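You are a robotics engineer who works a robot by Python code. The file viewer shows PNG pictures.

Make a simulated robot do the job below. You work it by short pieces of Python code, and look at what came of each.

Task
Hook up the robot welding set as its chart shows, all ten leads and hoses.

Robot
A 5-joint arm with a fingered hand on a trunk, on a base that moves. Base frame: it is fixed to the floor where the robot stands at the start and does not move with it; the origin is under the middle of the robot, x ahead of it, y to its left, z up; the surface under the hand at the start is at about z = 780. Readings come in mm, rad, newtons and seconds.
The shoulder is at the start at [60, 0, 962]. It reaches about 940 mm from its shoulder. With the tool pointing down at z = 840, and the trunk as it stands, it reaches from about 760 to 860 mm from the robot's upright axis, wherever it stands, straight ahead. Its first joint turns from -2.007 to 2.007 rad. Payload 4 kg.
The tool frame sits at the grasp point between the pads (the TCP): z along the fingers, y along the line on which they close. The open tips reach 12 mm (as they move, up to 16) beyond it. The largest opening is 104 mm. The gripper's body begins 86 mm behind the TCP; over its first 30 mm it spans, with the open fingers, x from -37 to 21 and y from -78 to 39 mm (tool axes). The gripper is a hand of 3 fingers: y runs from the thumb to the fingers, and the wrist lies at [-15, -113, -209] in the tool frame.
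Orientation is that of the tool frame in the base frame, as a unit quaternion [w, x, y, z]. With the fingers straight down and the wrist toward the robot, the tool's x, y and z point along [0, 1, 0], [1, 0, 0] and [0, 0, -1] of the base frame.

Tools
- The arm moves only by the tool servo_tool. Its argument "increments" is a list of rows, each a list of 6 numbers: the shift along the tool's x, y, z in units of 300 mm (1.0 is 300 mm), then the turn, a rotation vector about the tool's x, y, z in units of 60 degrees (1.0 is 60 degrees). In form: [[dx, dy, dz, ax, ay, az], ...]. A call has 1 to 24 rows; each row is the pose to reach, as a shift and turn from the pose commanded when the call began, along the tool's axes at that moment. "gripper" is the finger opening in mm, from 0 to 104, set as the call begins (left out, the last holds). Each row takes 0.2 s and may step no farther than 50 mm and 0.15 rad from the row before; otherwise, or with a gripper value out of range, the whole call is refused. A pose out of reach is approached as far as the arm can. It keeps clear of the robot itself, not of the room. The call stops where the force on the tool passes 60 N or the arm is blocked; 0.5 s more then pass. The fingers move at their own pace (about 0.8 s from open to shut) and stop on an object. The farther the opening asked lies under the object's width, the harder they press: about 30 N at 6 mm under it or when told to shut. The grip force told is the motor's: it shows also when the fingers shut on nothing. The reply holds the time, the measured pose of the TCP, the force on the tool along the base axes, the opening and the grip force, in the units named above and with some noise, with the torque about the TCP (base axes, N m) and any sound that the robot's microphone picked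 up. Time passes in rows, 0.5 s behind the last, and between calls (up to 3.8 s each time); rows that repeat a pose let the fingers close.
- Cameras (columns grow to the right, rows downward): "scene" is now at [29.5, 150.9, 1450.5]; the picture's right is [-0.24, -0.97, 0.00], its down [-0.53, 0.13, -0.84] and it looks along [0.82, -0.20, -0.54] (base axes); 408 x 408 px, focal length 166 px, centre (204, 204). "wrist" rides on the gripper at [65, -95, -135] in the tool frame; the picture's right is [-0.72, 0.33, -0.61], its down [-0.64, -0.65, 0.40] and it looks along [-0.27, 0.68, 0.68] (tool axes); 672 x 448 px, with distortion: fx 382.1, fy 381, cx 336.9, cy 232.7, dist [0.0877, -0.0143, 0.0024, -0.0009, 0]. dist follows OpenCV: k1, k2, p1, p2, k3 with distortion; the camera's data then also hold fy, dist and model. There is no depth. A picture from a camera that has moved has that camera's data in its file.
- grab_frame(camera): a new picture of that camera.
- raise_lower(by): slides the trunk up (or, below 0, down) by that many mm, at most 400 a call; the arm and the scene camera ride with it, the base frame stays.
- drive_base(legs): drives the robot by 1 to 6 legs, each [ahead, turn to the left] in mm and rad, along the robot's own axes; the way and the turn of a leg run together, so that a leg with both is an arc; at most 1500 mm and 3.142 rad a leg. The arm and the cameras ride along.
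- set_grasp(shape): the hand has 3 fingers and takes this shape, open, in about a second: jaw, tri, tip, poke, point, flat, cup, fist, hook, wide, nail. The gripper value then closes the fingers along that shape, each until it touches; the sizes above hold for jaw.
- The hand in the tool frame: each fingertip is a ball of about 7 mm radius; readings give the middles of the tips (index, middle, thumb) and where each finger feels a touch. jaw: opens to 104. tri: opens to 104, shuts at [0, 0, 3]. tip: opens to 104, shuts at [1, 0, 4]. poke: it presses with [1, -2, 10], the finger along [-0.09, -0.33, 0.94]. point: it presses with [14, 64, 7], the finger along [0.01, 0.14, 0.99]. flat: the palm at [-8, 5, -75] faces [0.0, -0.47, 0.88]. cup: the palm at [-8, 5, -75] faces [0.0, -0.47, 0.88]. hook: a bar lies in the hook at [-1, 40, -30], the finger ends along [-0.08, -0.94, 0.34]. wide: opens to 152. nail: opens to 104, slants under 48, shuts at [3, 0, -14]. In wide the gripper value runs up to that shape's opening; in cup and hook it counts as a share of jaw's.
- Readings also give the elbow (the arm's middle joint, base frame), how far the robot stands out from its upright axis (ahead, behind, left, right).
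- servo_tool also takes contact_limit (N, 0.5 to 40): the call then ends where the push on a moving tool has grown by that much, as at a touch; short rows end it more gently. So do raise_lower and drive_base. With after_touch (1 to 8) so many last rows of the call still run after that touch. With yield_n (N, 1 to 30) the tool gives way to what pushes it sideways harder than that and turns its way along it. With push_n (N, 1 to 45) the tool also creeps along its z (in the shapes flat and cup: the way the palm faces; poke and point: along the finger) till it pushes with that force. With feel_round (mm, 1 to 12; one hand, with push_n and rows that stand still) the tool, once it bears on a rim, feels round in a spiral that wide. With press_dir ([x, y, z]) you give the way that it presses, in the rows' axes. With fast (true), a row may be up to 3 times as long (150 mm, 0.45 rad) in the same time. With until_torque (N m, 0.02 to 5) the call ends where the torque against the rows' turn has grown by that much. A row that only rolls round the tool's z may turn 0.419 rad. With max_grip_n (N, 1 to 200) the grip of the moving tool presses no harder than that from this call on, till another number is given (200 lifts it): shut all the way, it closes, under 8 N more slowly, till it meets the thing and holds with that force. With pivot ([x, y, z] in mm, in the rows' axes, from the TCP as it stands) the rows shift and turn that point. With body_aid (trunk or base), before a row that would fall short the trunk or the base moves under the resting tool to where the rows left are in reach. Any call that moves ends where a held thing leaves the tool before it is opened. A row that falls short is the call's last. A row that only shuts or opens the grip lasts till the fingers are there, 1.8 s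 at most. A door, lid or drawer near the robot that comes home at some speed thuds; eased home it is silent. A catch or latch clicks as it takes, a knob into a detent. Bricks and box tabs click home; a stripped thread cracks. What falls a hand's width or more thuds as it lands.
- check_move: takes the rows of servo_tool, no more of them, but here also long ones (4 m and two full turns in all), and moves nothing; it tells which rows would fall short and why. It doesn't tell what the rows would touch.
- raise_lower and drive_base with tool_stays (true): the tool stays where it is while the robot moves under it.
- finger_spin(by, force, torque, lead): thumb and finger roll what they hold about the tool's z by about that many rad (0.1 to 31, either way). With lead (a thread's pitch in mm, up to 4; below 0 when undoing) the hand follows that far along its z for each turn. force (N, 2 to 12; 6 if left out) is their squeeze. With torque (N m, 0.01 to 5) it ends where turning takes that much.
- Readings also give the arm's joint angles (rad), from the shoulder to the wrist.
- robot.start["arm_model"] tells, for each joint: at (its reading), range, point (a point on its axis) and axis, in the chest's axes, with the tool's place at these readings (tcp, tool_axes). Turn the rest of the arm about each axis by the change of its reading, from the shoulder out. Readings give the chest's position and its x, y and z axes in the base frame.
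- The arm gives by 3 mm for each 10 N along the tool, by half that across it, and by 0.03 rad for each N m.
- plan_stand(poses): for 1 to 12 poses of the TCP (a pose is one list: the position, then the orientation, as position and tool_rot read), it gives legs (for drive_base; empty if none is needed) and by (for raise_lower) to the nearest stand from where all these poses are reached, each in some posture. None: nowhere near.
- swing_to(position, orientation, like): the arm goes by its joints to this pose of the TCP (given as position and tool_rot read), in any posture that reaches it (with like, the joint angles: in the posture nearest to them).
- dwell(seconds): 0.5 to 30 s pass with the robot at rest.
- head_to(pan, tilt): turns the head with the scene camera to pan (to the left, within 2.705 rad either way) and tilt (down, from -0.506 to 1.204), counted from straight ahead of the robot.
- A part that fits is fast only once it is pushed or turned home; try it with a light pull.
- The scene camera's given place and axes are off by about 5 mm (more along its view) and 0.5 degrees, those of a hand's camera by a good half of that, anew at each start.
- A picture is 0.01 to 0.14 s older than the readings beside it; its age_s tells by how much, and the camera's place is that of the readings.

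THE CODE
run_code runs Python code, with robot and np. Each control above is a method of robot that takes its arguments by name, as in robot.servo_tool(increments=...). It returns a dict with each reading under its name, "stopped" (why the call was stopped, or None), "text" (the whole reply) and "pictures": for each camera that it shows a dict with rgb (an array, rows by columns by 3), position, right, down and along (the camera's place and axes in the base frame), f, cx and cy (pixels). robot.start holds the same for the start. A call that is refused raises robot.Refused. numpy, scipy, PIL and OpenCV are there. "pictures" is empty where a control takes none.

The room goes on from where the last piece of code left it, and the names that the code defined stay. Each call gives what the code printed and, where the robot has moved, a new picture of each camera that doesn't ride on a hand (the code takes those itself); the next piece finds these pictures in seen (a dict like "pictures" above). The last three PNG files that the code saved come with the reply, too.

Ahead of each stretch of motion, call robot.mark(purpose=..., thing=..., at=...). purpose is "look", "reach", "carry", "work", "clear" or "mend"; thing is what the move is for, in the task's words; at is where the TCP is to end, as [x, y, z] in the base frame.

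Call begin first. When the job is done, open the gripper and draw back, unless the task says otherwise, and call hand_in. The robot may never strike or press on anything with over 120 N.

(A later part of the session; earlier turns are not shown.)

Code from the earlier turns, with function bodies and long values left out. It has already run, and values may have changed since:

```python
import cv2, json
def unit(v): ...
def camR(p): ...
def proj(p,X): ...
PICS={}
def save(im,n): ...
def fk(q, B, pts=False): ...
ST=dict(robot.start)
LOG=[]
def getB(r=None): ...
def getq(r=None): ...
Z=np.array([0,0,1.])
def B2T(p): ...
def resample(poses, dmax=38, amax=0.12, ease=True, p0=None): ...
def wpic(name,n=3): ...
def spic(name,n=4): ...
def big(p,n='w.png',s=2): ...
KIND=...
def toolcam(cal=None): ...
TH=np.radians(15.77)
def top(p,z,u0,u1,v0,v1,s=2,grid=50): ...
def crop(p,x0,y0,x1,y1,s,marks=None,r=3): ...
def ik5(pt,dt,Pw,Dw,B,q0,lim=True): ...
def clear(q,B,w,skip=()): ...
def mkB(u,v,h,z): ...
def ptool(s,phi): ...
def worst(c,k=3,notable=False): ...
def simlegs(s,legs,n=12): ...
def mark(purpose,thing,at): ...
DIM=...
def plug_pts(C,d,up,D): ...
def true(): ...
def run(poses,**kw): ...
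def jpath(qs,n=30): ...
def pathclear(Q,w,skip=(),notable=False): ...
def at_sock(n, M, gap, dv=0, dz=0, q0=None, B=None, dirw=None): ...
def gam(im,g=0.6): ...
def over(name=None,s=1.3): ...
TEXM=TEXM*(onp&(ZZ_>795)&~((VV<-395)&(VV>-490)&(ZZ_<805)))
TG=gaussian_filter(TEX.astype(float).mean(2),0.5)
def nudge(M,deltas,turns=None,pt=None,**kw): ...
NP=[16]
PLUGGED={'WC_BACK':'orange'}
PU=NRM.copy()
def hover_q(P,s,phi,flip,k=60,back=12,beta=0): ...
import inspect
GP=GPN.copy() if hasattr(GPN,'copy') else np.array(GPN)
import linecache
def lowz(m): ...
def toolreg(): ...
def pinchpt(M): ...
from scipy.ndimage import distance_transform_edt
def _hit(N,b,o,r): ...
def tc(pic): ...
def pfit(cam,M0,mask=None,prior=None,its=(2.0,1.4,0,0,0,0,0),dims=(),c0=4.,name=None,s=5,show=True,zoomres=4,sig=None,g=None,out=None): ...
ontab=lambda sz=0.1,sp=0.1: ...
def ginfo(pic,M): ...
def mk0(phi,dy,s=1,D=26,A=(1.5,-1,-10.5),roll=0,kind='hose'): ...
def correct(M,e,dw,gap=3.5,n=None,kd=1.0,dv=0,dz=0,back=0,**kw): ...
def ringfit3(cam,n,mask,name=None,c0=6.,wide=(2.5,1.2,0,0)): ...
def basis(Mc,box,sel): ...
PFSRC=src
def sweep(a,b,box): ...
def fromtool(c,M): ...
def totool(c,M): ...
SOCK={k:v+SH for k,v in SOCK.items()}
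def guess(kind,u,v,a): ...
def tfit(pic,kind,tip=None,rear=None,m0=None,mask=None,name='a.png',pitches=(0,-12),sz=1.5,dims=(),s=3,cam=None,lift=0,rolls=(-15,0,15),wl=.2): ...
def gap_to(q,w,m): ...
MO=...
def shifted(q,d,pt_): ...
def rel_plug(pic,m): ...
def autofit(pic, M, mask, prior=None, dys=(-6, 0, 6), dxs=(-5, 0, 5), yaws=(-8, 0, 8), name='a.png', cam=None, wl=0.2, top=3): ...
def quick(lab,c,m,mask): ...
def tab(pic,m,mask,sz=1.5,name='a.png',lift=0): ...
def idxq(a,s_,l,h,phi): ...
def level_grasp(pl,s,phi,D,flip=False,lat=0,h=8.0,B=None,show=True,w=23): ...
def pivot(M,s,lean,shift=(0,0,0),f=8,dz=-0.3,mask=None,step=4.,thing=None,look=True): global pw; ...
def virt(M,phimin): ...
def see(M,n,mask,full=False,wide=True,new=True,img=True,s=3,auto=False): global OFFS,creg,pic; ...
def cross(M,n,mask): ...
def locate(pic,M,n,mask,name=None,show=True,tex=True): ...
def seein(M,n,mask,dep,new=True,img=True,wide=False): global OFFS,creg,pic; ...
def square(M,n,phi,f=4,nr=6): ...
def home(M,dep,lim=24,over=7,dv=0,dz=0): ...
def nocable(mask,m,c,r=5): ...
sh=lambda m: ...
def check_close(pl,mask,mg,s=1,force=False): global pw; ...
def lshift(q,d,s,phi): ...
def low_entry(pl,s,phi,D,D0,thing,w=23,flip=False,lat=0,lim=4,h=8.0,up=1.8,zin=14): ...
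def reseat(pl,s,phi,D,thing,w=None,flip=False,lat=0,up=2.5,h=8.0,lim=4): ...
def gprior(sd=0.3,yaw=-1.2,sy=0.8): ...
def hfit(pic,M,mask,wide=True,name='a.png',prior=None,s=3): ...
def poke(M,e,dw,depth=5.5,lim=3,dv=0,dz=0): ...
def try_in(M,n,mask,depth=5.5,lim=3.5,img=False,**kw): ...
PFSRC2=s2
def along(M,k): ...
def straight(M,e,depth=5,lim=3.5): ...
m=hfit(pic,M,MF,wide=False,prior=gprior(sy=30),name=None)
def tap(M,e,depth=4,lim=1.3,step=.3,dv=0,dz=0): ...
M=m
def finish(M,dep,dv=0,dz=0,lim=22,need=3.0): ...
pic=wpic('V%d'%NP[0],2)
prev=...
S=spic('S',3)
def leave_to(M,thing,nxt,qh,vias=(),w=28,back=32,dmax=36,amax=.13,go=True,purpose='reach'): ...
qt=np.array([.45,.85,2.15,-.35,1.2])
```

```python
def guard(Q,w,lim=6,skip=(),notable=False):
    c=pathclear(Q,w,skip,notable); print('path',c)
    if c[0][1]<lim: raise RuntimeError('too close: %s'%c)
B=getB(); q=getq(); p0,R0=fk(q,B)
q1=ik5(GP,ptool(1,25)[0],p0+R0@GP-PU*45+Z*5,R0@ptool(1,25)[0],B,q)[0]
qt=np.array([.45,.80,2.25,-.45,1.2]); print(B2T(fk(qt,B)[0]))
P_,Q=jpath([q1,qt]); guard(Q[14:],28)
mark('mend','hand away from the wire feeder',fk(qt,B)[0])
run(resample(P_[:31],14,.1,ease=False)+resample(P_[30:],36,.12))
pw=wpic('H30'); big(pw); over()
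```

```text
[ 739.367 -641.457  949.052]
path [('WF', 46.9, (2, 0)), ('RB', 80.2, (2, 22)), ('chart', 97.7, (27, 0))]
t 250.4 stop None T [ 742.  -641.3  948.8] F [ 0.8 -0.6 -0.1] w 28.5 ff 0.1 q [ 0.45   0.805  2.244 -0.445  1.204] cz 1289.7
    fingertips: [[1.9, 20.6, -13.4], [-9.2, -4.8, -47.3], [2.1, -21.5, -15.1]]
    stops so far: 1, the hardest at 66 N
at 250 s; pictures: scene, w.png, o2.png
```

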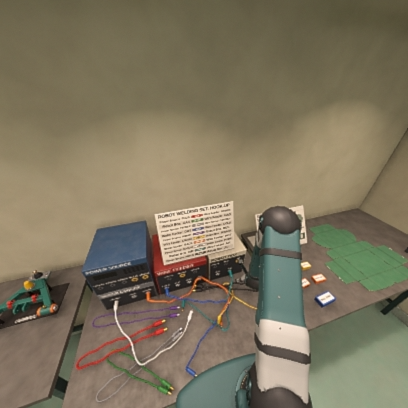

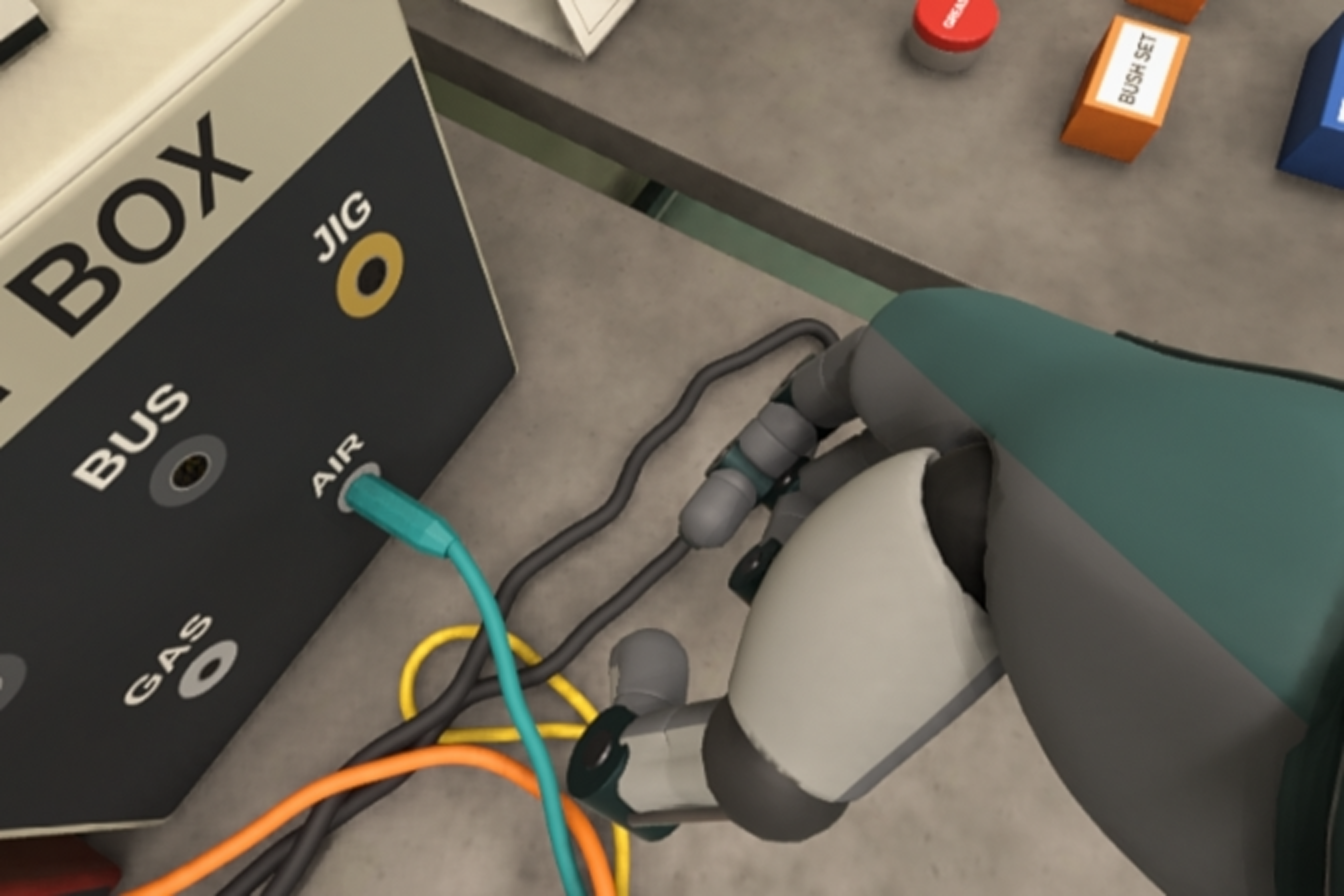

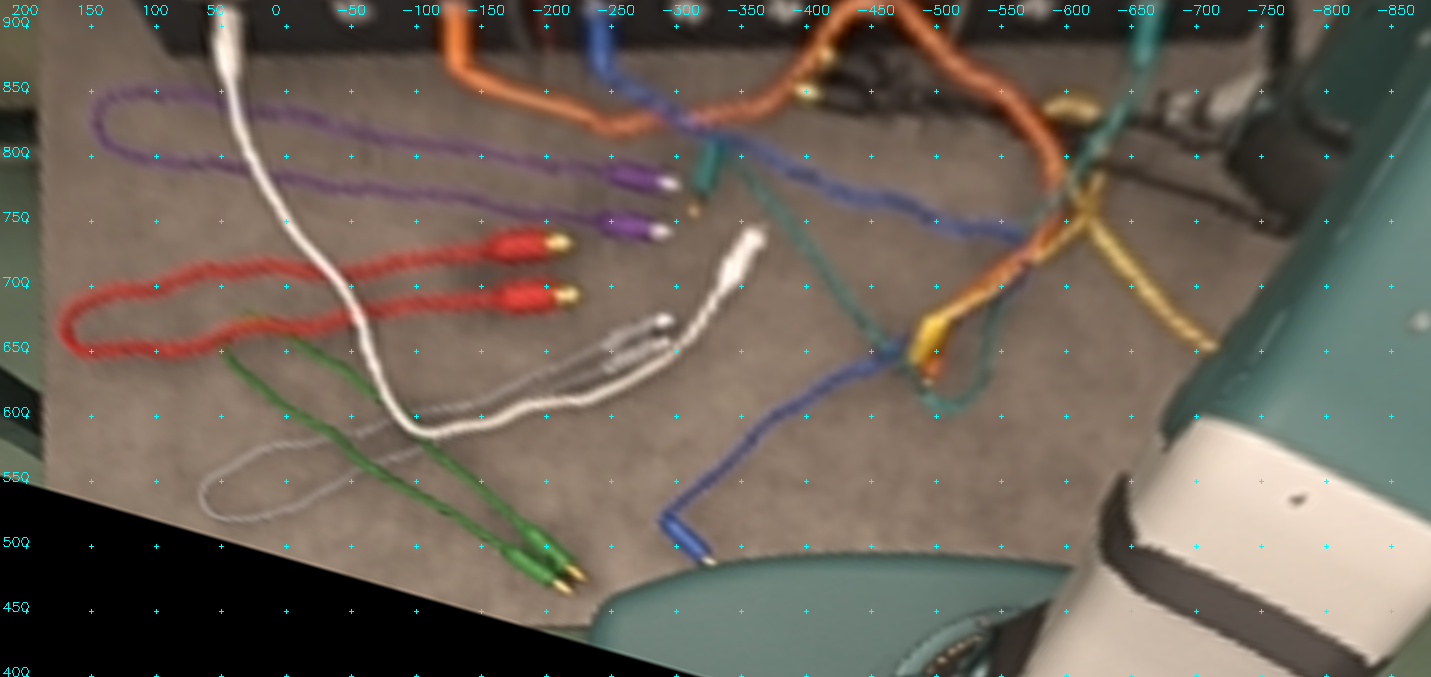

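```python
keep=dict(PLUGGED); rows={'PS':['PS_COOLER','PS_FEEDER','PS_ROBOT','PS_PLUS','PS_MINUS']}
allow=[n for n in SOCK if SOCK[n][2]<850]; up=[n for n in SOCK if SOCK[n][2]>850]
for n in ['WC_OUT','WF_HOT','WF_GAS','WF_AIR','RB_GAS','PS_FEEDER','PS_PLUS','WF_POWER','RB_SENSOR','RB_BUS']:
    PLUGGED.clear(); PLUGGED.update({k:'x' for k in (allow if n in allow else allow+up) if k!=n}); out=[]
    for nm,B_ in (('R',mkB(255,-456,0,1290)),('L',mkB(170,-130,0,1290))):
        for s,phi in ((1,30),(-1,18),(-1,35)):
            Mn=mk0(phi,0,s=s,A=(2.5,-1,-14.5),kind=KIND[n]); q,e_=at_sock(n,Mn,-Mn[3]['Lp'],B=B_); w_=worst(clear(q,B_,26),2)
            out.append('%s s%+d/%d %s'%(nm,s,phi,'X' if e_>1 else ' '.join('%s %.0f'%(a[-5:],b) for a,b,_ in w_)))
    print(n,' | '.join(out))
PLUGGED.clear(); PLUGGED.update(keep)
S=spic('S',6); save(top(S,788,560,900,-660,-260,3.2),'a.png')
```

```text
WC_OUT R s+1/30 _BACK -4 PS 17 | R s-1/18 PS 8 _PUMP 26 | R s-1/35 PS 16 _PUMP 28 | L s+1/30 _BACK 5 PS 17 | L s-1/18 PS 8 _PUMP 23 | L s-1/35 PS 16 _PUMP 22
WF_HOT R s+1/30 F_GAS -1 WF 18 | R s-1/18 _COLD 1 WF 8 | R s-1/35 _COLD 6 WF 15 | L s+1/30 F_GAS 5 WF 18 | L s-1/18 _COLD -1 WF 8 | L s-1/35 _COLD -5 WF 15
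WF_GAS R s+1/30 F_AIR -4 WF 18 | R s-1/18 F_HOT 5 WF 8 | R s-1/35 F_HOT 10 WF 15 | L s+1/30 F_AIR 1 WF 18 | L s-1/18 F_HOT 3 WF 8 | L s-1/35 F_HOT -5 WF 15
WF_AIR R s+1/30 WF 18 RB 27 | R s-1/18 F_GAS 0 WF 8 | R s-1/35 F_GAS 3 WF 15 | L s+1/30 WF 18 F_GAS 24 | L s-1/18 F_GAS -2 WF 8 | L s-1/35 F_GAS -11 WF 15
RB_GAS R s+1/30 B_AIR 14 RB 18 | R s-1/18 RB 8 WF 12 | R s-1/35 RB 15 table 26 | L s+1/30 B_AIR 17 RB 18 | L s-1/18 X | L s-1/35 RB 15 table 19
PS_FEEDER R s+1/30 ROBOT -16 PS 18 | R s-1/18 OOLER -10 PS 8 | R s-1/35 OOLER -5 ROBOT 8 | L s+1/30 ROBOT -16 PS 18 | L s-1/18 OOLER -11 PS 8 | L s-1/35 OOLER -5 PS 15
PS_PLUS R s+1/30 MINUS -20 PS 18 | R s-1/18 ROBOT -15 PS 8 | R s-1/35 ROBOT -11 MINUS 9 | L s+1/30 MINUS -17 PS 18 | L s-1/18 ROBOT -16 PS 8 | L s-1/35 ROBOT -9 PS 15
WF_POWER R s+1/30 CRASH 3 WF 18 | R s-1/18 WF 8 NTROL 9 | R s-1/35 NTROL 13 WF 15 | L s+1/30 CRASH 9 WF 18 | L s-1/18 NTROL 6 WF 8 | L s-1/35 NTROL -2 WF 15
RB_SENSOR R s+1/30 B_BUS 2 RB 18 | R s-1/18 WF 8 RB 9 | R s-1/35 RB 15 WF 22 | L s+1/30 B_BUS 5 RB 18 | L s-1/18 X | L s-1/35 RB 15 WF 23
RB_BUS R s+1/30 B_JIG 11 RB 18 | R s-1/18 ENSOR 1 RB 8 | R s-1/35 ENSOR -4 RB 15 | L s+1/30 B_JIG 14 RB 18 | L s-1/18 X | L s-1/35 ENSOR -17 RB 15
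at 250 s; pictures: a.png
```

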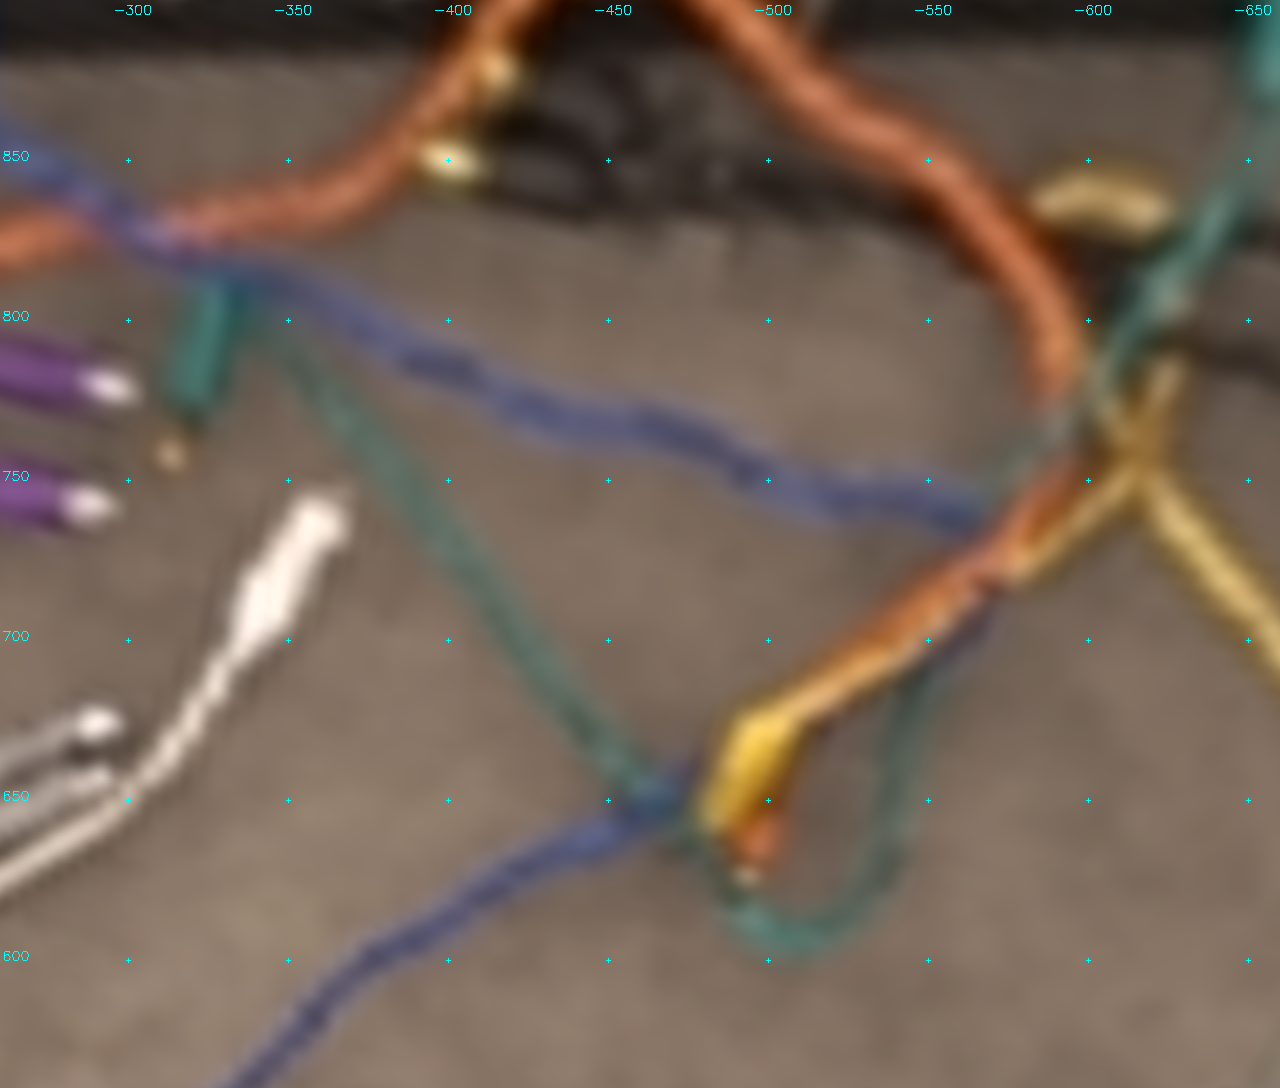

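```python
S=over('S_ctx',1.3); save(cv2.resize(S['rgb'],None,fx=2.5,fy=2.5,interpolation=cv2.INTER_CUBIC),'s.png'); pw=wpic('W_ctx'); big(pw); print(ST['text'] if 'text' in ST else ST)
```

```text
t: 250.4
position: [888.4, -415.5, 948.8]
tool_rot: [-0.233, 0.936, 0.151, 0.218]
ft_force: [0.9, -0.4, -0.1]
wrist_torque: [-0.01, -0.04, 0.03]
gripper_width: 28.5
finger_force: 0.1
shape: nail
fingertips: [[1.9, 20.6, -13.4], [-9.2, -4.8, -47.3], [2.1, -21.5, -15.1]]
joint angles: [0.45, 0.805, 0.0, 2.244, 0.0, -0.445, 1.204]
elbow: [690.5, -413.4, 1499.0]
joints allow a turn about the tool's z of: [0.0, 0.0]
trunk travel left (down, up): [-803.0, 187.0]
robot x, y, heading: [367.9, -369.2, 0.235]
stands out: [503.0, 286.0, 326.0, 326.0]
chest position: [370.6, -368.2, 1289.7]
chest axes: [[0.9721, 0.2346, 0.0], [-0.2346, 0.9721, 0.0001], [0.0, -0.0001, 1.0]]
head pan, tilt: [-0.241, 0.574]
stops so far: 1, the hardest at 66 N
at 250 s; pictures: o2.png, s.png, w.png
```

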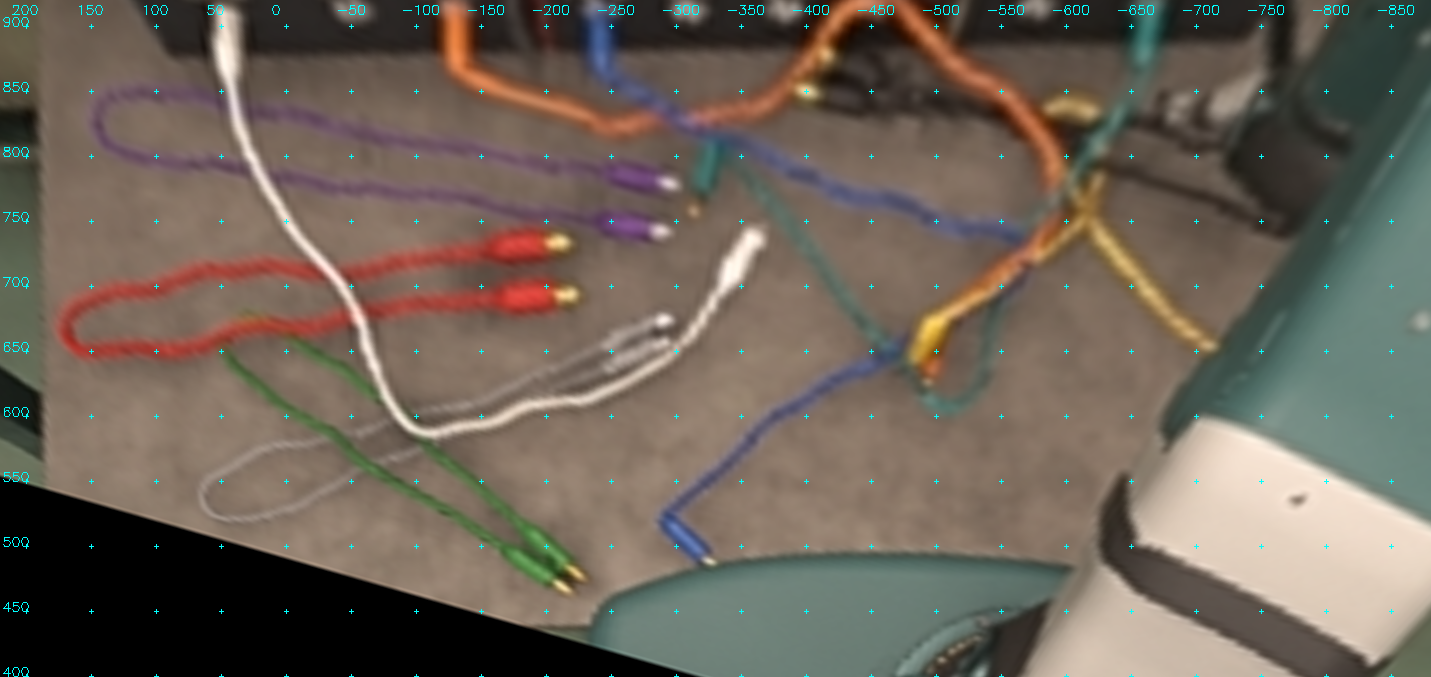

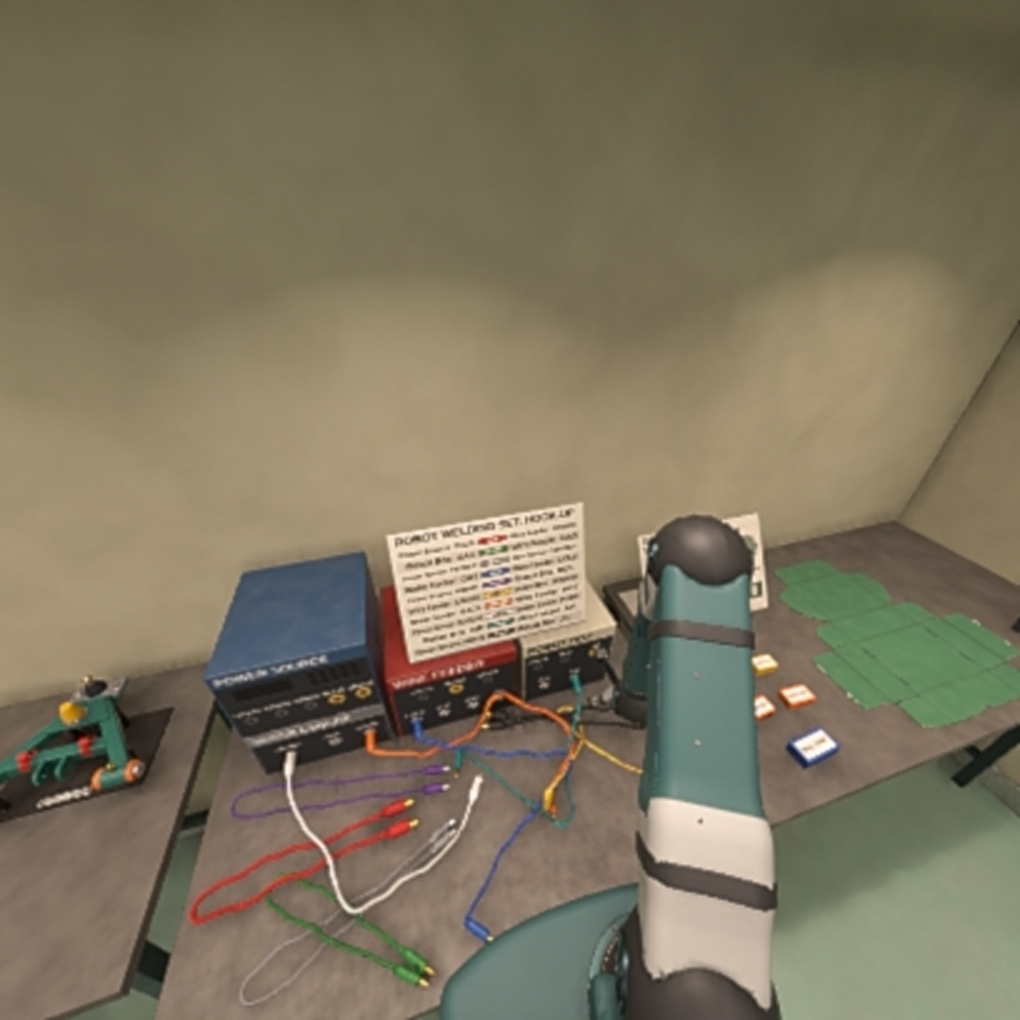

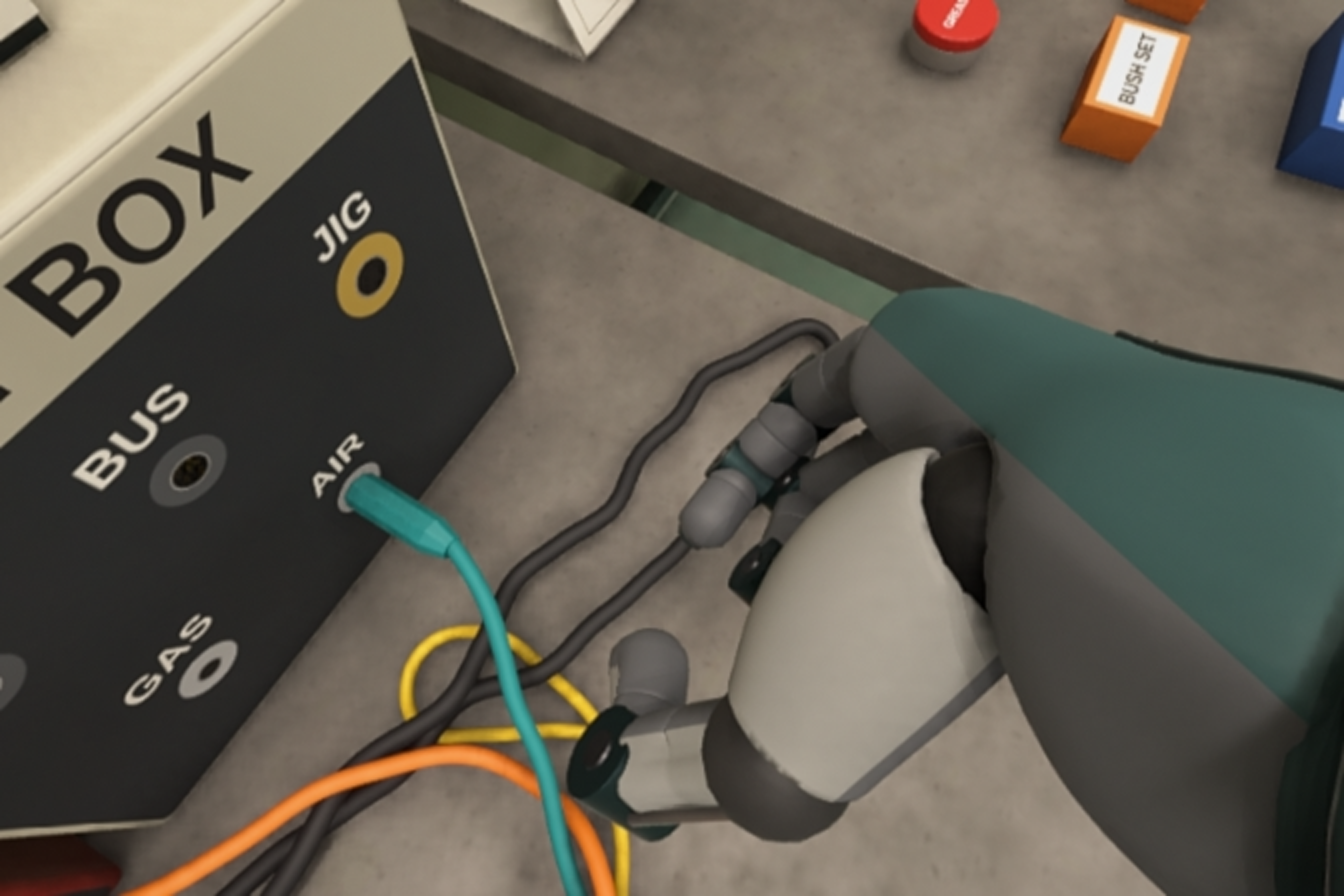

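```python
L=[]
for k in ['W6','W8','W12','W14','W16','W18','G42','V58','V63']:
    p=PICS[k]; im=p['rgb'].copy(); cv2.putText(im,k,(5,20),0,.7,(0,255,255),2); L.append(im)
save(np.vstack([np.hstack(L[i:i+3]) for i in (0,3,6)]),'a.png')
L=[]
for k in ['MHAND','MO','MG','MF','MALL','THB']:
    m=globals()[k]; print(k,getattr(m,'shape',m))
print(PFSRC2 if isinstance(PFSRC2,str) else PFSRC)
```

```text
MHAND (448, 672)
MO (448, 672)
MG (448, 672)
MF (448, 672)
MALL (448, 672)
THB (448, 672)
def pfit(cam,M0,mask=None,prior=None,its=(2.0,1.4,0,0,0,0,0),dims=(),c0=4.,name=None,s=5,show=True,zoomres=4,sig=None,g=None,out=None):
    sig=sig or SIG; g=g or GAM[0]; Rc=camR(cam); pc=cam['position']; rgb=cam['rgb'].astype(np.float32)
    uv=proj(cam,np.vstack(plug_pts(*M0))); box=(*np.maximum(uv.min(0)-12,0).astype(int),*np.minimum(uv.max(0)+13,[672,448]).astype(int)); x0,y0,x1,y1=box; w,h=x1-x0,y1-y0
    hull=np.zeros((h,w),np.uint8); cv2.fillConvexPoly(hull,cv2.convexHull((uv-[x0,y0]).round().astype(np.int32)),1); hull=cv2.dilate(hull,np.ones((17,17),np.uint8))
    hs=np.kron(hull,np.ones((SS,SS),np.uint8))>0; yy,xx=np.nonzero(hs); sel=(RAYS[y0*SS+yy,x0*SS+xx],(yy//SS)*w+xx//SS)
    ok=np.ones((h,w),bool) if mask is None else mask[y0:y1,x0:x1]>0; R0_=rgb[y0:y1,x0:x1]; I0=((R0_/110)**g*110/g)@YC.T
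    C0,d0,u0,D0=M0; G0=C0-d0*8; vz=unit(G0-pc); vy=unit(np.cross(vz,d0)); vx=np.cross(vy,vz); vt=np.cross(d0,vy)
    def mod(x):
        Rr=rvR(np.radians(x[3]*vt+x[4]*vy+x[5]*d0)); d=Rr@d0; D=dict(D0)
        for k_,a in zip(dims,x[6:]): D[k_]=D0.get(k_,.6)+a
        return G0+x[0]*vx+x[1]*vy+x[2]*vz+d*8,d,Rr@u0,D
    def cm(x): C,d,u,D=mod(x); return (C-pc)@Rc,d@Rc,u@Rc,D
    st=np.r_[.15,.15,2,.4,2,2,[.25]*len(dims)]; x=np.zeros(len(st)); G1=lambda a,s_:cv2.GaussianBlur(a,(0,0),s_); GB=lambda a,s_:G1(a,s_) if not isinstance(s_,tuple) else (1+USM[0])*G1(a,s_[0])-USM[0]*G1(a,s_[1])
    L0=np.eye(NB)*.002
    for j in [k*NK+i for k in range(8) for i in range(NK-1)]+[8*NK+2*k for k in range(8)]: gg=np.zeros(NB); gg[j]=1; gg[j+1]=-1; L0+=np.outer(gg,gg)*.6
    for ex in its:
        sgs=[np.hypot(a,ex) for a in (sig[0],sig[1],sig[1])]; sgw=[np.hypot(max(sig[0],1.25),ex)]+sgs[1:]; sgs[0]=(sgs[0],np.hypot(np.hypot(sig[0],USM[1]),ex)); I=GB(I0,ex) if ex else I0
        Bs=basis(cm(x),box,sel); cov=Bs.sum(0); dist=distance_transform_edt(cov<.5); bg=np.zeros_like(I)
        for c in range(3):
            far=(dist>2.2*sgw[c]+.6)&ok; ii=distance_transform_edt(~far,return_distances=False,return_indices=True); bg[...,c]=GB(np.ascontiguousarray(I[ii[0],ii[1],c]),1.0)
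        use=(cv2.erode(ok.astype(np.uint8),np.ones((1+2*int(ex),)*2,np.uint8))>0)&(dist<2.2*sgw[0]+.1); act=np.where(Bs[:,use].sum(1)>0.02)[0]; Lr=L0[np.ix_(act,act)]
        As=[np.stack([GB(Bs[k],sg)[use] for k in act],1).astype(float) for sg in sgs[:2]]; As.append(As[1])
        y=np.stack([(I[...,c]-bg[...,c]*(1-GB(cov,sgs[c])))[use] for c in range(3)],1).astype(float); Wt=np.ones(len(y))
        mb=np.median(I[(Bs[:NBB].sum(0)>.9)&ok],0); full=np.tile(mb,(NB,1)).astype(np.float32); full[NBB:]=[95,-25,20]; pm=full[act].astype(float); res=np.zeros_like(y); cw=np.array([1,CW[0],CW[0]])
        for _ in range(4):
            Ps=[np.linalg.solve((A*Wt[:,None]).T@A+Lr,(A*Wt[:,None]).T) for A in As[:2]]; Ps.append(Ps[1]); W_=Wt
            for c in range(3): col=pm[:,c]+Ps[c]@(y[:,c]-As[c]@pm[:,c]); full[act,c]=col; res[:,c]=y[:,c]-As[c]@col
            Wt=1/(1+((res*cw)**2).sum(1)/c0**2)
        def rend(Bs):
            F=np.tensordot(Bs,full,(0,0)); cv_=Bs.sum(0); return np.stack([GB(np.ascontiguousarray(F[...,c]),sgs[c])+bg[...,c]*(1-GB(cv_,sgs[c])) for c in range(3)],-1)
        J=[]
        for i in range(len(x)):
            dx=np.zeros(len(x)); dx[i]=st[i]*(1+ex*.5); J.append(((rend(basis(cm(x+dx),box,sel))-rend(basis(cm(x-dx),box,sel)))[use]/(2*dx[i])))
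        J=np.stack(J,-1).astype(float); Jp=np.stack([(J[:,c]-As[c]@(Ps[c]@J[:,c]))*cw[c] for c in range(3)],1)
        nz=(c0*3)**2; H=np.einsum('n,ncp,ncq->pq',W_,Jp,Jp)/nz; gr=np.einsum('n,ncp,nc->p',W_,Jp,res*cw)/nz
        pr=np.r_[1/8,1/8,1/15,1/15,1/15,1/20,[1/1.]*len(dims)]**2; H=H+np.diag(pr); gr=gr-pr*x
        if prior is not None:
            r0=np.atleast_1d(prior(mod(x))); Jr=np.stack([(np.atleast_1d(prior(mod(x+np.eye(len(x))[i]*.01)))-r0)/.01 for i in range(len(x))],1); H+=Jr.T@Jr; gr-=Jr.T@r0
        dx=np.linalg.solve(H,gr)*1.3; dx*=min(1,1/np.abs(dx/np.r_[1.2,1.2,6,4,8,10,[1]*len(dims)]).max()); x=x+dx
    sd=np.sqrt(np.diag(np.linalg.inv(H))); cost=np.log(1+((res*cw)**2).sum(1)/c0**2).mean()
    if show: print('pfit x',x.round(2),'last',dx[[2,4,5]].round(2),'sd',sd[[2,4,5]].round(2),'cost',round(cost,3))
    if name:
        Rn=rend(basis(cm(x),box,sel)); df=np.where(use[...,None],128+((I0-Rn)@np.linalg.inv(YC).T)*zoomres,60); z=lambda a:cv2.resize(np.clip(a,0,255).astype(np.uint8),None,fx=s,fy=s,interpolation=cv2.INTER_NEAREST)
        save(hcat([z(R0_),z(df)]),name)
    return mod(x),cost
at 250 s; pictures: none, as the robot has not moved
```

```python
L=[]
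for k in ['W6','W8','W12','W14','W16','W18']:
    p=PICS[k]; im=p['rgb'].copy(); cv2.putText(im,k,(5,20),0,.7,(0,255,255),2); L.append(im)
save(np.vstack([np.hstack(L[i:i+2]) for i in (0,2,4)]),'m.png')
import os; print(os.getcwd(),os.listdir('.')[:50])
```

```text
/workdir/runs/start0 ['now.json', '.link', '.new', 'a.png', '.mark', 'c.png', 's.png', 'w.png', '.shown', 'o1.png', 'd.png', 'printed.txt', 'o2.png', 'pics', 'o.png', 'f.png', 'm.png', 'b.png']
at 250 s; pictures: m.png
```

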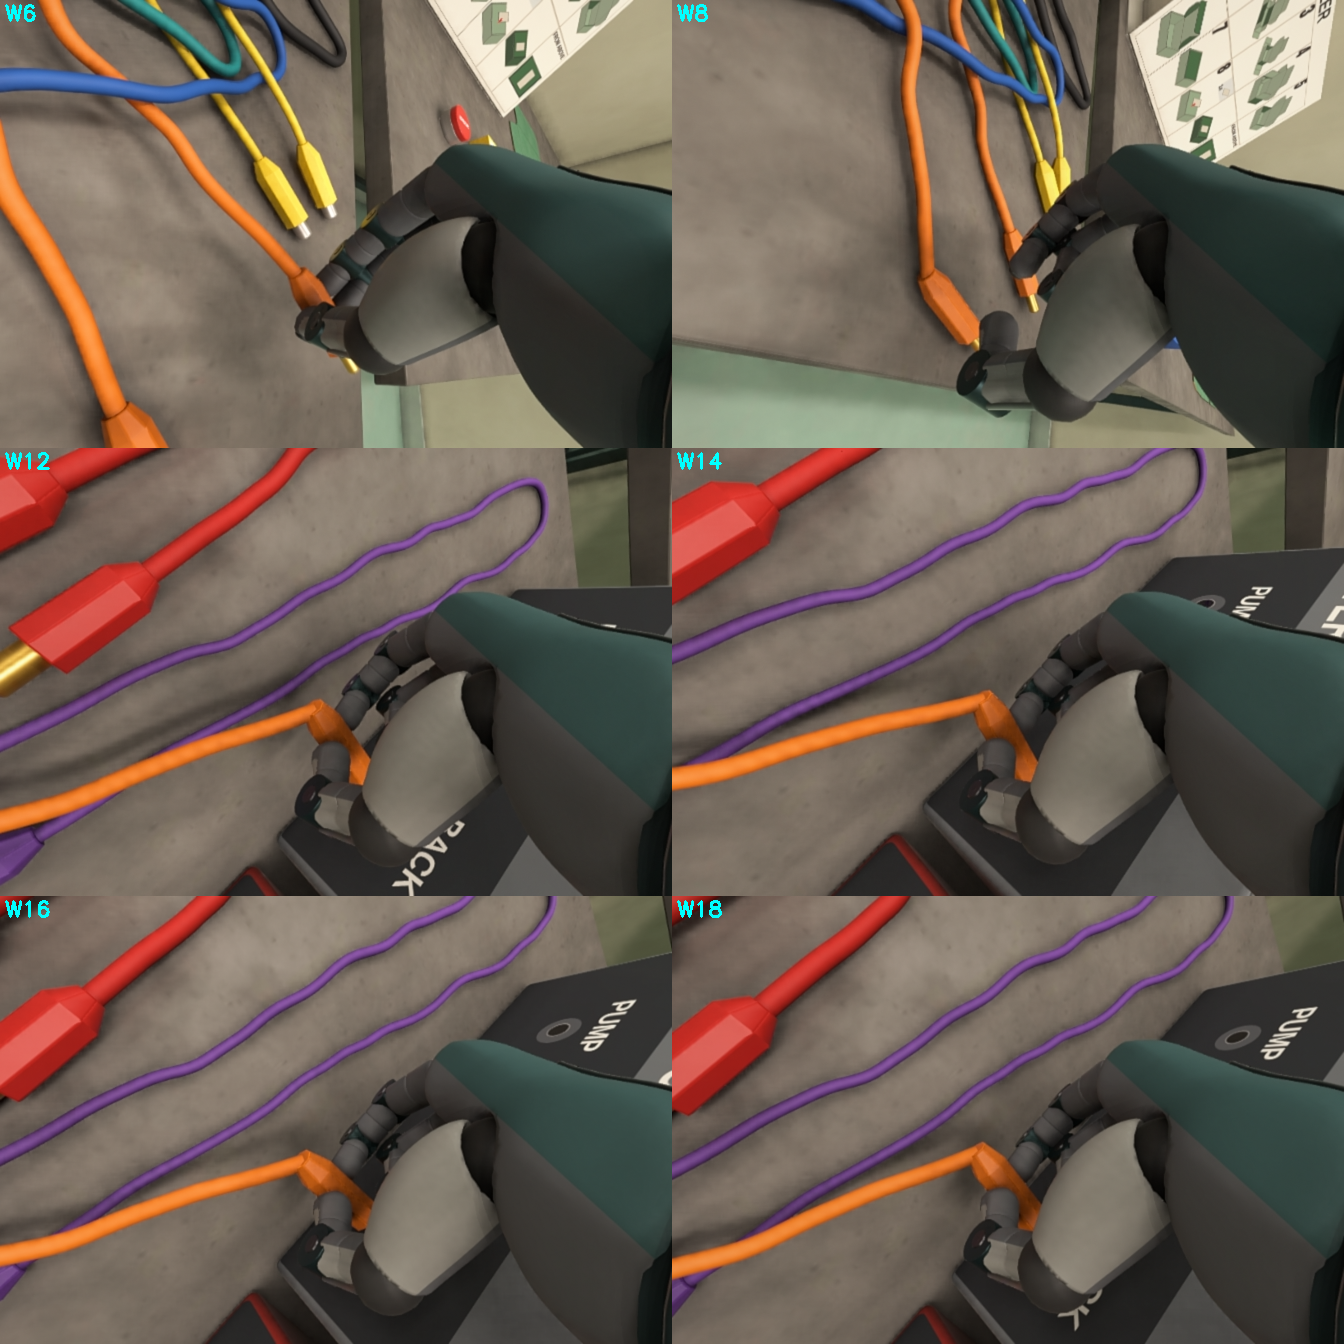

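```python
import time
def now(): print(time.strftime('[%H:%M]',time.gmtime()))
now()
p,R_,P=fk(getq(),getB(),True); print([B2T(x).round(0) for x in P])
def room(n,s,phi,B,filled,D=27):
    global PLUGGED
    k=KIND[n]; M=mk0(phi,0,s,D=D,A=(2,-.7,-13),kind=k); q,e=at_sock(n,M,-DIM[k]['Lp'],B=B); old=PLUGGED; PLUGGED={x:1 for x in filled if x!=n}
    try: c=worst(clear(q,B,15),2)
    finally: PLUGGED=old
    return e,c,np.degrees(np.arcsin(fk(q,B)[1][2,1]))
ALL=list(KIND); stands={'R':mkB(255,-456,0,1290),'M':mkB(255,-280,0,1290),'L':mkB(250,-130,0,1290),'Lp':mkB(170,-130,0,1290)}
for n in ['PS_COOLER','PS_FEEDER','PS_ROBOT','PS_PLUS','PS_MINUS','WC_OUT','WF_HOT','WF_GAS','WF_AIR','RB_GAS','WF_CONTROL','WF_POWER','WF_CRASH','RB_SENSOR','RB_BUS','RB_JIG']:
    row=[x for x in ALL if abs(SOCK[x][2]-SOCK[n][2])<20 or SOCK[x][2]<SOCK[n][2]]
    for s,phi in((-1,18),(-1,28),(1,30)):
        o=[]
        for sn,B_ in stands.items():
            e,c,yt=room(n,s,phi,B_,row); o.append('%s:%s'%(sn,'far' if e>.5 else '%5.1f %-10s y%3d'%(c[0][1],c[0][0],yt)))
        print('%-10s'%n,s,phi,' | '.join(o))
```

```text
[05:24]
[array([ 315., -458., 1190.]), array([ 315., -458., 1290.]), array([ 554., -585., 1498.]), array([ 615., -618., 1148.]), array([ 647., -635., 1088.])]
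PS_COOLER  -1 18 R:far | M: 11.3 PS         y-28 | L: 11.4 PS         y-32 | Lp: 11.4 PS         y-33
PS_COOLER  -1 28 R: 12.8 PS_FEEDER  y-16 | M: 15.1 PS         y-24 | L: 15.3 PS         y-31 | Lp: 15.3 PS         y-32
PS_COOLER  1 30 R:-13.5 PS_FEEDER  y-66 | M:-17.5 PS_FEEDER  y-56 | L:-16.4 PS_FEEDER  y-49 | Lp:-15.8 PS_FEEDER  y-48
PS_FEEDER  -1 18 R: -6.4 PS_COOLER  y-25 | M: -7.9 PS_COOLER  y-29 | L: -8.1 PS_COOLER  y-33 | Lp: -8.3 PS_COOLER  y-34
PS_FEEDER  -1 28 R: -3.2 PS_COOLER  y-19 | M: -5.6 PS_COOLER  y-26 | L: -5.5 PS_COOLER  y-33 | Lp: -5.3 PS_COOLER  y-34
PS_FEEDER  1 30 R:-15.5 PS_ROBOT   y-63 | M:-16.3 PS_ROBOT   y-54 | L:-14.7 PS_ROBOT   y-46 | Lp:-14.2 PS_ROBOT   y-45
PS_ROBOT   -1 18 R: -6.9 PS_FEEDER  y-26 | M: -8.0 PS_FEEDER  y-31 | L: -8.6 PS_FEEDER  y-35 | Lp: -8.8 PS_FEEDER  y-35
PS_ROBOT   -1 28 R: -4.2 PS_FEEDER  y-21 | M: -5.7 PS_FEEDER  y-29 | L: -5.3 PS_FEEDER  y-35 | Lp: -5.3 PS_FEEDER  y-36
PS_ROBOT   1 30 R:-16.2 PS_PLUS    y-60 | M:-20.8 PS_PLUS    y-51 | L:-19.5 PS_PLUS    y-43 | Lp:-19.4 PS_PLUS    y-43
PS_PLUS    -1 18 R:-12.1 PS_ROBOT   y-28 | M:-13.2 PS_ROBOT   y-32 | L:-13.0 PS_ROBOT   y-36 | Lp:-13.1 PS_ROBOT   y-36
PS_PLUS    -1 28 R: -9.2 PS_ROBOT   y-23 | M:-10.2 PS_ROBOT   y-31 | L: -8.9 PS_ROBOT   y-37 | Lp: -8.9 PS_ROBOT   y-38
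PS_PLUS    1 30 R:-18.5 PS_MINUS   y-57 | M:-19.1 PS_MINUS   y-48 | L:-15.9 PS_MINUS   y-41 | Lp:-15.9 PS_MINUS   y-41
PS_MINUS   -1 18 R:-11.2 PS_PLUS    y-29 | M:-11.6 PS_PLUS    y-34 | L:-12.8 PS_PLUS    y-38 | Lp:-12.8 PS_PLUS    y-38
PS_MINUS   -1 28 R: -8.8 PS_PLUS    y-26 | M: -8.7 PS_PLUS    y-33 | L: -8.4 PS_PLUS    y-40 | Lp: -8.4 PS_PLUS    y-40
PS_MINUS   1 30 R: 19.4 PS         y-55 | M: 19.4 PS         y-46 | L: 19.4 PS         y-38 | Lp: 19.4 PS         y-39
WC_OUT     -1 18 R: 10.3 PS         y-27 | M: 10.3 PS         y-31 | L: 10.3 PS         y-35 | Lp: 10.3 PS         y-36
WC_OUT     -1 28 R: 15.1 PS         y-22 | M: 15.1 PS         y-29 | L: 15.1 PS         y-36 | Lp: 15.1 PS         y-36
WC_OUT     1 30 R: -3.9 WC_BACK    y-59 | M:  1.5 WC_BACK    y-50 | L:  6.0 WC_BACK    y-43 | Lp:  6.2 WC_BACK    y-42
WF_HOT     -1 18 R:  2.8 WF_COLD    y-33 | M:  1.6 WF_COLD    y-38 | L:  0.1 WF_COLD    y-42 | Lp:  0.3 WF_COLD    y-41
WF_HOT     -1 28 R:  5.5 WF_COLD    y-32 | M:  3.4 WF_COLD    y-40 | L: -2.0 WF_COLD    y-46 | Lp: -1.3 WF_COLD    y-45
WF_HOT     1 30 R: -0.5 WF_GAS     y-47 | M:  4.2 WF_GAS     y-38 | L:  7.4 WF_GAS     y-31 | Lp:  6.8 WF_GAS     y-32
WF_GAS     -1 18 R:  6.9 WF_HOT     y-35 | M:  5.2 WF_HOT     y-40 | L:  3.5 WF_HOT     y-44 | Lp:  4.2 WF_HOT     y-43
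WF_GAS     -1 28 R:  9.7 WF_HOT     y-35 | M:  4.2 WF_HOT     y-43 | L: -1.4 WF_HOT     y-49 | Lp: -0.1 WF_HOT     y-48
WF_GAS     1 30 R: -3.0 WF_AIR     y-43 | M:  1.1 WF_AIR     y-35 | L:  3.6 WF_AIR     y-27 | Lp:  3.1 WF_AIR     y-29
WF_AIR     -1 18 R:  1.8 WF_GAS     y-37 | M:  0.2 WF_GAS     y-41 | L: -1.2 WF_GAS     y-45 | Lp: -0.7 WF_GAS     y-44
WF_AIR     -1 28 R:  4.6 WF_GAS     y-38 | M: -1.5 WF_GAS     y-46 | L: -7.0 WF_GAS     y-52 | Lp: -5.8 WF_GAS     y-50
WF_AIR     1 30 R: 19.3 WF         y-40 | M: 19.3 WF         y-31 | L: 19.3 WF         y-24 | Lp: 19.3 WF         y-26
RB_GAS     -1 18 R:  9.8 RB         y-40 | M: 10.3 RB         y-45 | L: 10.5 RB         y-49 | Lp:far
RB_GAS     -1 28 R: 14.4 RB         y-43 | M: 14.4 RB         y-51 | L: 14.4 RB         y-57 | Lp:far
RB_GAS     1 30 R: 15.5 RB_AIR     y-34 | M: 18.7 RB_AIR     y-25 | L: 18.7 RB         y-18 | Lp: 19.3 RB         y-21
WF_CONTROL -1 18 R:  9.8 WF         y-32 | M:  9.8 WF         y-37 | L:  9.8 WF         y-41 | Lp:  9.8 WF         y-40
WF_CONTROL -1 28 R: 14.6 WF         y-31 | M: 14.6 WF         y-38 | L: 14.6 WF         y-44 | Lp: 14.6 WF         y-44
WF_CONTROL 1 30 R: -0.3 WF_POWER   y-49 | M:  4.8 WF_POWER   y-40 | L:  8.4 WF_POWER   y-33 | Lp:  8.0 WF_POWER   y-34
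WF_POWER   -1 18 R:  9.7 WF         y-34 | M:  8.8 WF_CONTROL y-39 | L:  6.6 WF_CONTROL y-43 | Lp:  7.1 WF_CONTROL y-42
WF_POWER   -1 28 R: 13.3 WF_CONTROL y-34 | M:  7.7 WF_CONTROL y-41 | L:  1.4 WF_CONTROL y-48 | Lp:  2.5 WF_CONTROL y-47
WF_POWER   1 30 R:  3.4 WF_CRASH   y-45 | M:  8.3 WF_CRASH   y-36 | L: 11.5 WF_CRASH   y-29 | Lp: 10.8 WF_CRASH   y-31
WF_CRASH   -1 18 R:  8.4 WF_POWER   y-36 | M:  6.5 WF_POWER   y-41 | L:  3.3 WF_POWER   y-45 | Lp:  4.1 WF_POWER   y-44
WF_CRASH   -1 28 R: 10.0 WF_POWER   y-37 | M:  3.3 WF_POWER   y-45 | L: -3.4 WF_POWER   y-51 | Lp: -2.0 WF_POWER   y-50
WF_CRASH   1 30 R: 19.3 WF         y-41 | M: 19.3 WF         y-33 | L: 19.3 WF         y-25 | Lp: 19.3 WF         y-27
RB_SENSOR  -1 18 R:  9.7 WF         y-39 | M:  9.7 WF         y-44 | L:  9.7 WF         y-48 | Lp:  9.7 WF         y-47
RB_SENSOR  -1 28 R: 14.5 RB         y-42 | M: 14.5 RB         y-50 | L: 14.5 RB         y-56 | Lp: 14.5 RB         y-54
RB_SENSOR  1 30 R:  3.4 RB_BUS     y-35 | M:  6.4 RB_BUS     y-26 | L:  9.6 RB_BUS     y-19 | Lp:  8.2 RB_BUS     y-22
RB_BUS     -1 18 R:  2.5 RB_SENSOR  y-41 | M: -0.6 RB_SENSOR  y-46 | L: -3.8 RB_SENSOR  y-50 | Lp:far
RB_BUS     -1 28 R: -0.1 RB_SENSOR  y-45 | M: -7.4 RB_SENSOR  y-53 | L:-14.1 RB_SENSOR  y-60 | Lp:-11.6 RB_SENSOR  y-57
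RB_BUS     1 30 R: 12.5 RB_JIG     y-32 | M: 15.6 RB_JIG     y-23 | L: 19.0 RB_JIG     y-15 | Lp: 17.2 RB_JIG     y-19
RB_JIG     -1 18 R:  8.5 RB_BUS     y-43 | M:  3.4 RB_BUS     y-48 | L:far | Lp:far
RB_JIG     -1 28 R:  2.8 RB_BUS     y-49 | M: -5.8 RB_BUS     y-57 | L:-13.5 RB_BUS     y-63 | Lp:far
RB_JIG     1 30 R: 19.2 RB         y-28 | M: 19.2 RB         y-19 | L: 19.2 RB         y-11 | Lp:far
at 250 s; pictures: none, as the robot has not moved
```

```python
def camat(q,B=None):
    p,R=fk(q,getB() if B is None else B); t=toolcam(); Rc=R@camR(t); return dict(t,position=p+R@t['position'],right=Rc[:,0],down=Rc[:,1],along=Rc[:,2])
def vis(q,pl,mask=None,B=None):
    mask=MO if mask is None else mask; X=np.vstack(plug_pts(*pl)); uv=proj(camat(q,B),X); dtm=distance_transform_edt(mask>0); i=np.clip(uv.round().astype(int),0,[671,447])
    return float(np.minimum(dtm[i[:,1],i[:,0]],np.minimum(447-uv[:,1],uv[:,0])).min().round()),uv.mean(0).round().tolist()
def goto(qs,w,purpose,thing,dmax=36,amax=.13,lim=6,notable=False,skip=(),**kw):
    P_,Q=jpath(qs); guard(Q,w,lim,skip,notable); Pr=resample(P_,dmax,amax)
    if 24<len(Pr)<31: k=len(Pr)/23.; Pr=resample(P_,min(48,dmax*k),min(.145,amax*k))
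    mark(purpose,thing,fk(qs[-1],getB())[0]); return run(Pr,gripper=w,**kw)
pl=guess('ctl',717,-350,-30); P=pl[0]-pl[1]*27
for ph in (25,30,35): level_grasp(pl,-1,ph,27)
for k in (40,55,70):
    for b in (-25,-12,0,12): print(k,b,vis(hover_q(P,-1,30,False,k,b),pl),end=' ')
    print()
M=mk0(28,0,-1,D=27,A=(2,-.7,-13),kind='ctl'); im=PICS['W14']['rgb'].copy()
for g,col in((-11,(255,0,0)),(5,(255,255,0)),(30,(0,255,0)),(60,(0,255,255))):
    q,e=at_sock('PS_COOLER',M,g); print(g,round(e,2),q.round(2)); c=camat(q)
    for n in ALL:
        x=proj(c,[SOCK[n]])[0]
        if (SOCK[n]-c['position'])@c['along']>30 and 0<x[0]<672 and 0<x[1]<448: cv2.circle(im,(int(x[0]),int(x[1])),5,col,1); cv2.putText(im,n[3:6],(int(x[0])+6,int(x[1])),0,.35,col,1)
for X in plug_pts(*M): cv2.polylines(im,[cv2.convexHull(proj(toolcam(),X).round().astype(np.int32))],True,(255,255,255),1)
save(cv2.resize(im,None,fx=2,fy=2),'m.png'); save(cv2.resize(np.clip(TG*(TEXM>0),0,255).astype(np.uint8),None,fx=.6,fy=.6),'b.png'); print(TG.shape)
```

```text
phi 25 e 0.0 off -14.6 q [-0.32  1.36  2.05 -1.03 -0.66] own (1.5, 24) [('WF_COLD', 115.6, 6), ('WF', 137.7, 19)]
phi 30 e 0.0 off -9.9 q [-0.33  1.39  2.06 -1.11 -0.76] own (1.8, 24) [('WF_COLD', 118.8, 6), ('WF', 140.6, 19)]
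phi 35 e 0.0 off -5.7 q [-0.34  1.41  2.06 -1.19 -0.86] own (1.9, 24) [('WF_COLD', 122.2, 6), ('WF', 143.7, 19)]
40 -25 (0.0, [289.0, 302.0]) 40 -12 (0.0, [298.0, 320.0]) 40 0 (0.0, [306.0, 335.0]) 40 12 (0.0, [312.0, 351.0]) 
55 -25 (4.0, [274.0, 311.0]) 55 -12 (0.0, [283.0, 328.0]) 55 0 (0.0, [290.0, 343.0]) 55 12 (0.0, [296.0, 359.0]) 
70 -25 (18.0, [260.0, 319.0]) 70 -12 (6.0, [269.0, 335.0]) 70 0 (0.0, [276.0, 350.0]) 70 12 (0.0, [282.0, 366.0]) 
-11 0.0 [-0.83  1.27  0.87  0.44 -1.01]
5 0.0 [-0.84  1.22  0.98  0.37 -0.99]
30 0.0 [-0.87  1.16  1.12  0.28 -0.97]
60 0.0 [-0.9   1.09  1.27  0.18 -0.93]
(700, 1720)
at 250 s; pictures: m.png, b.png
```

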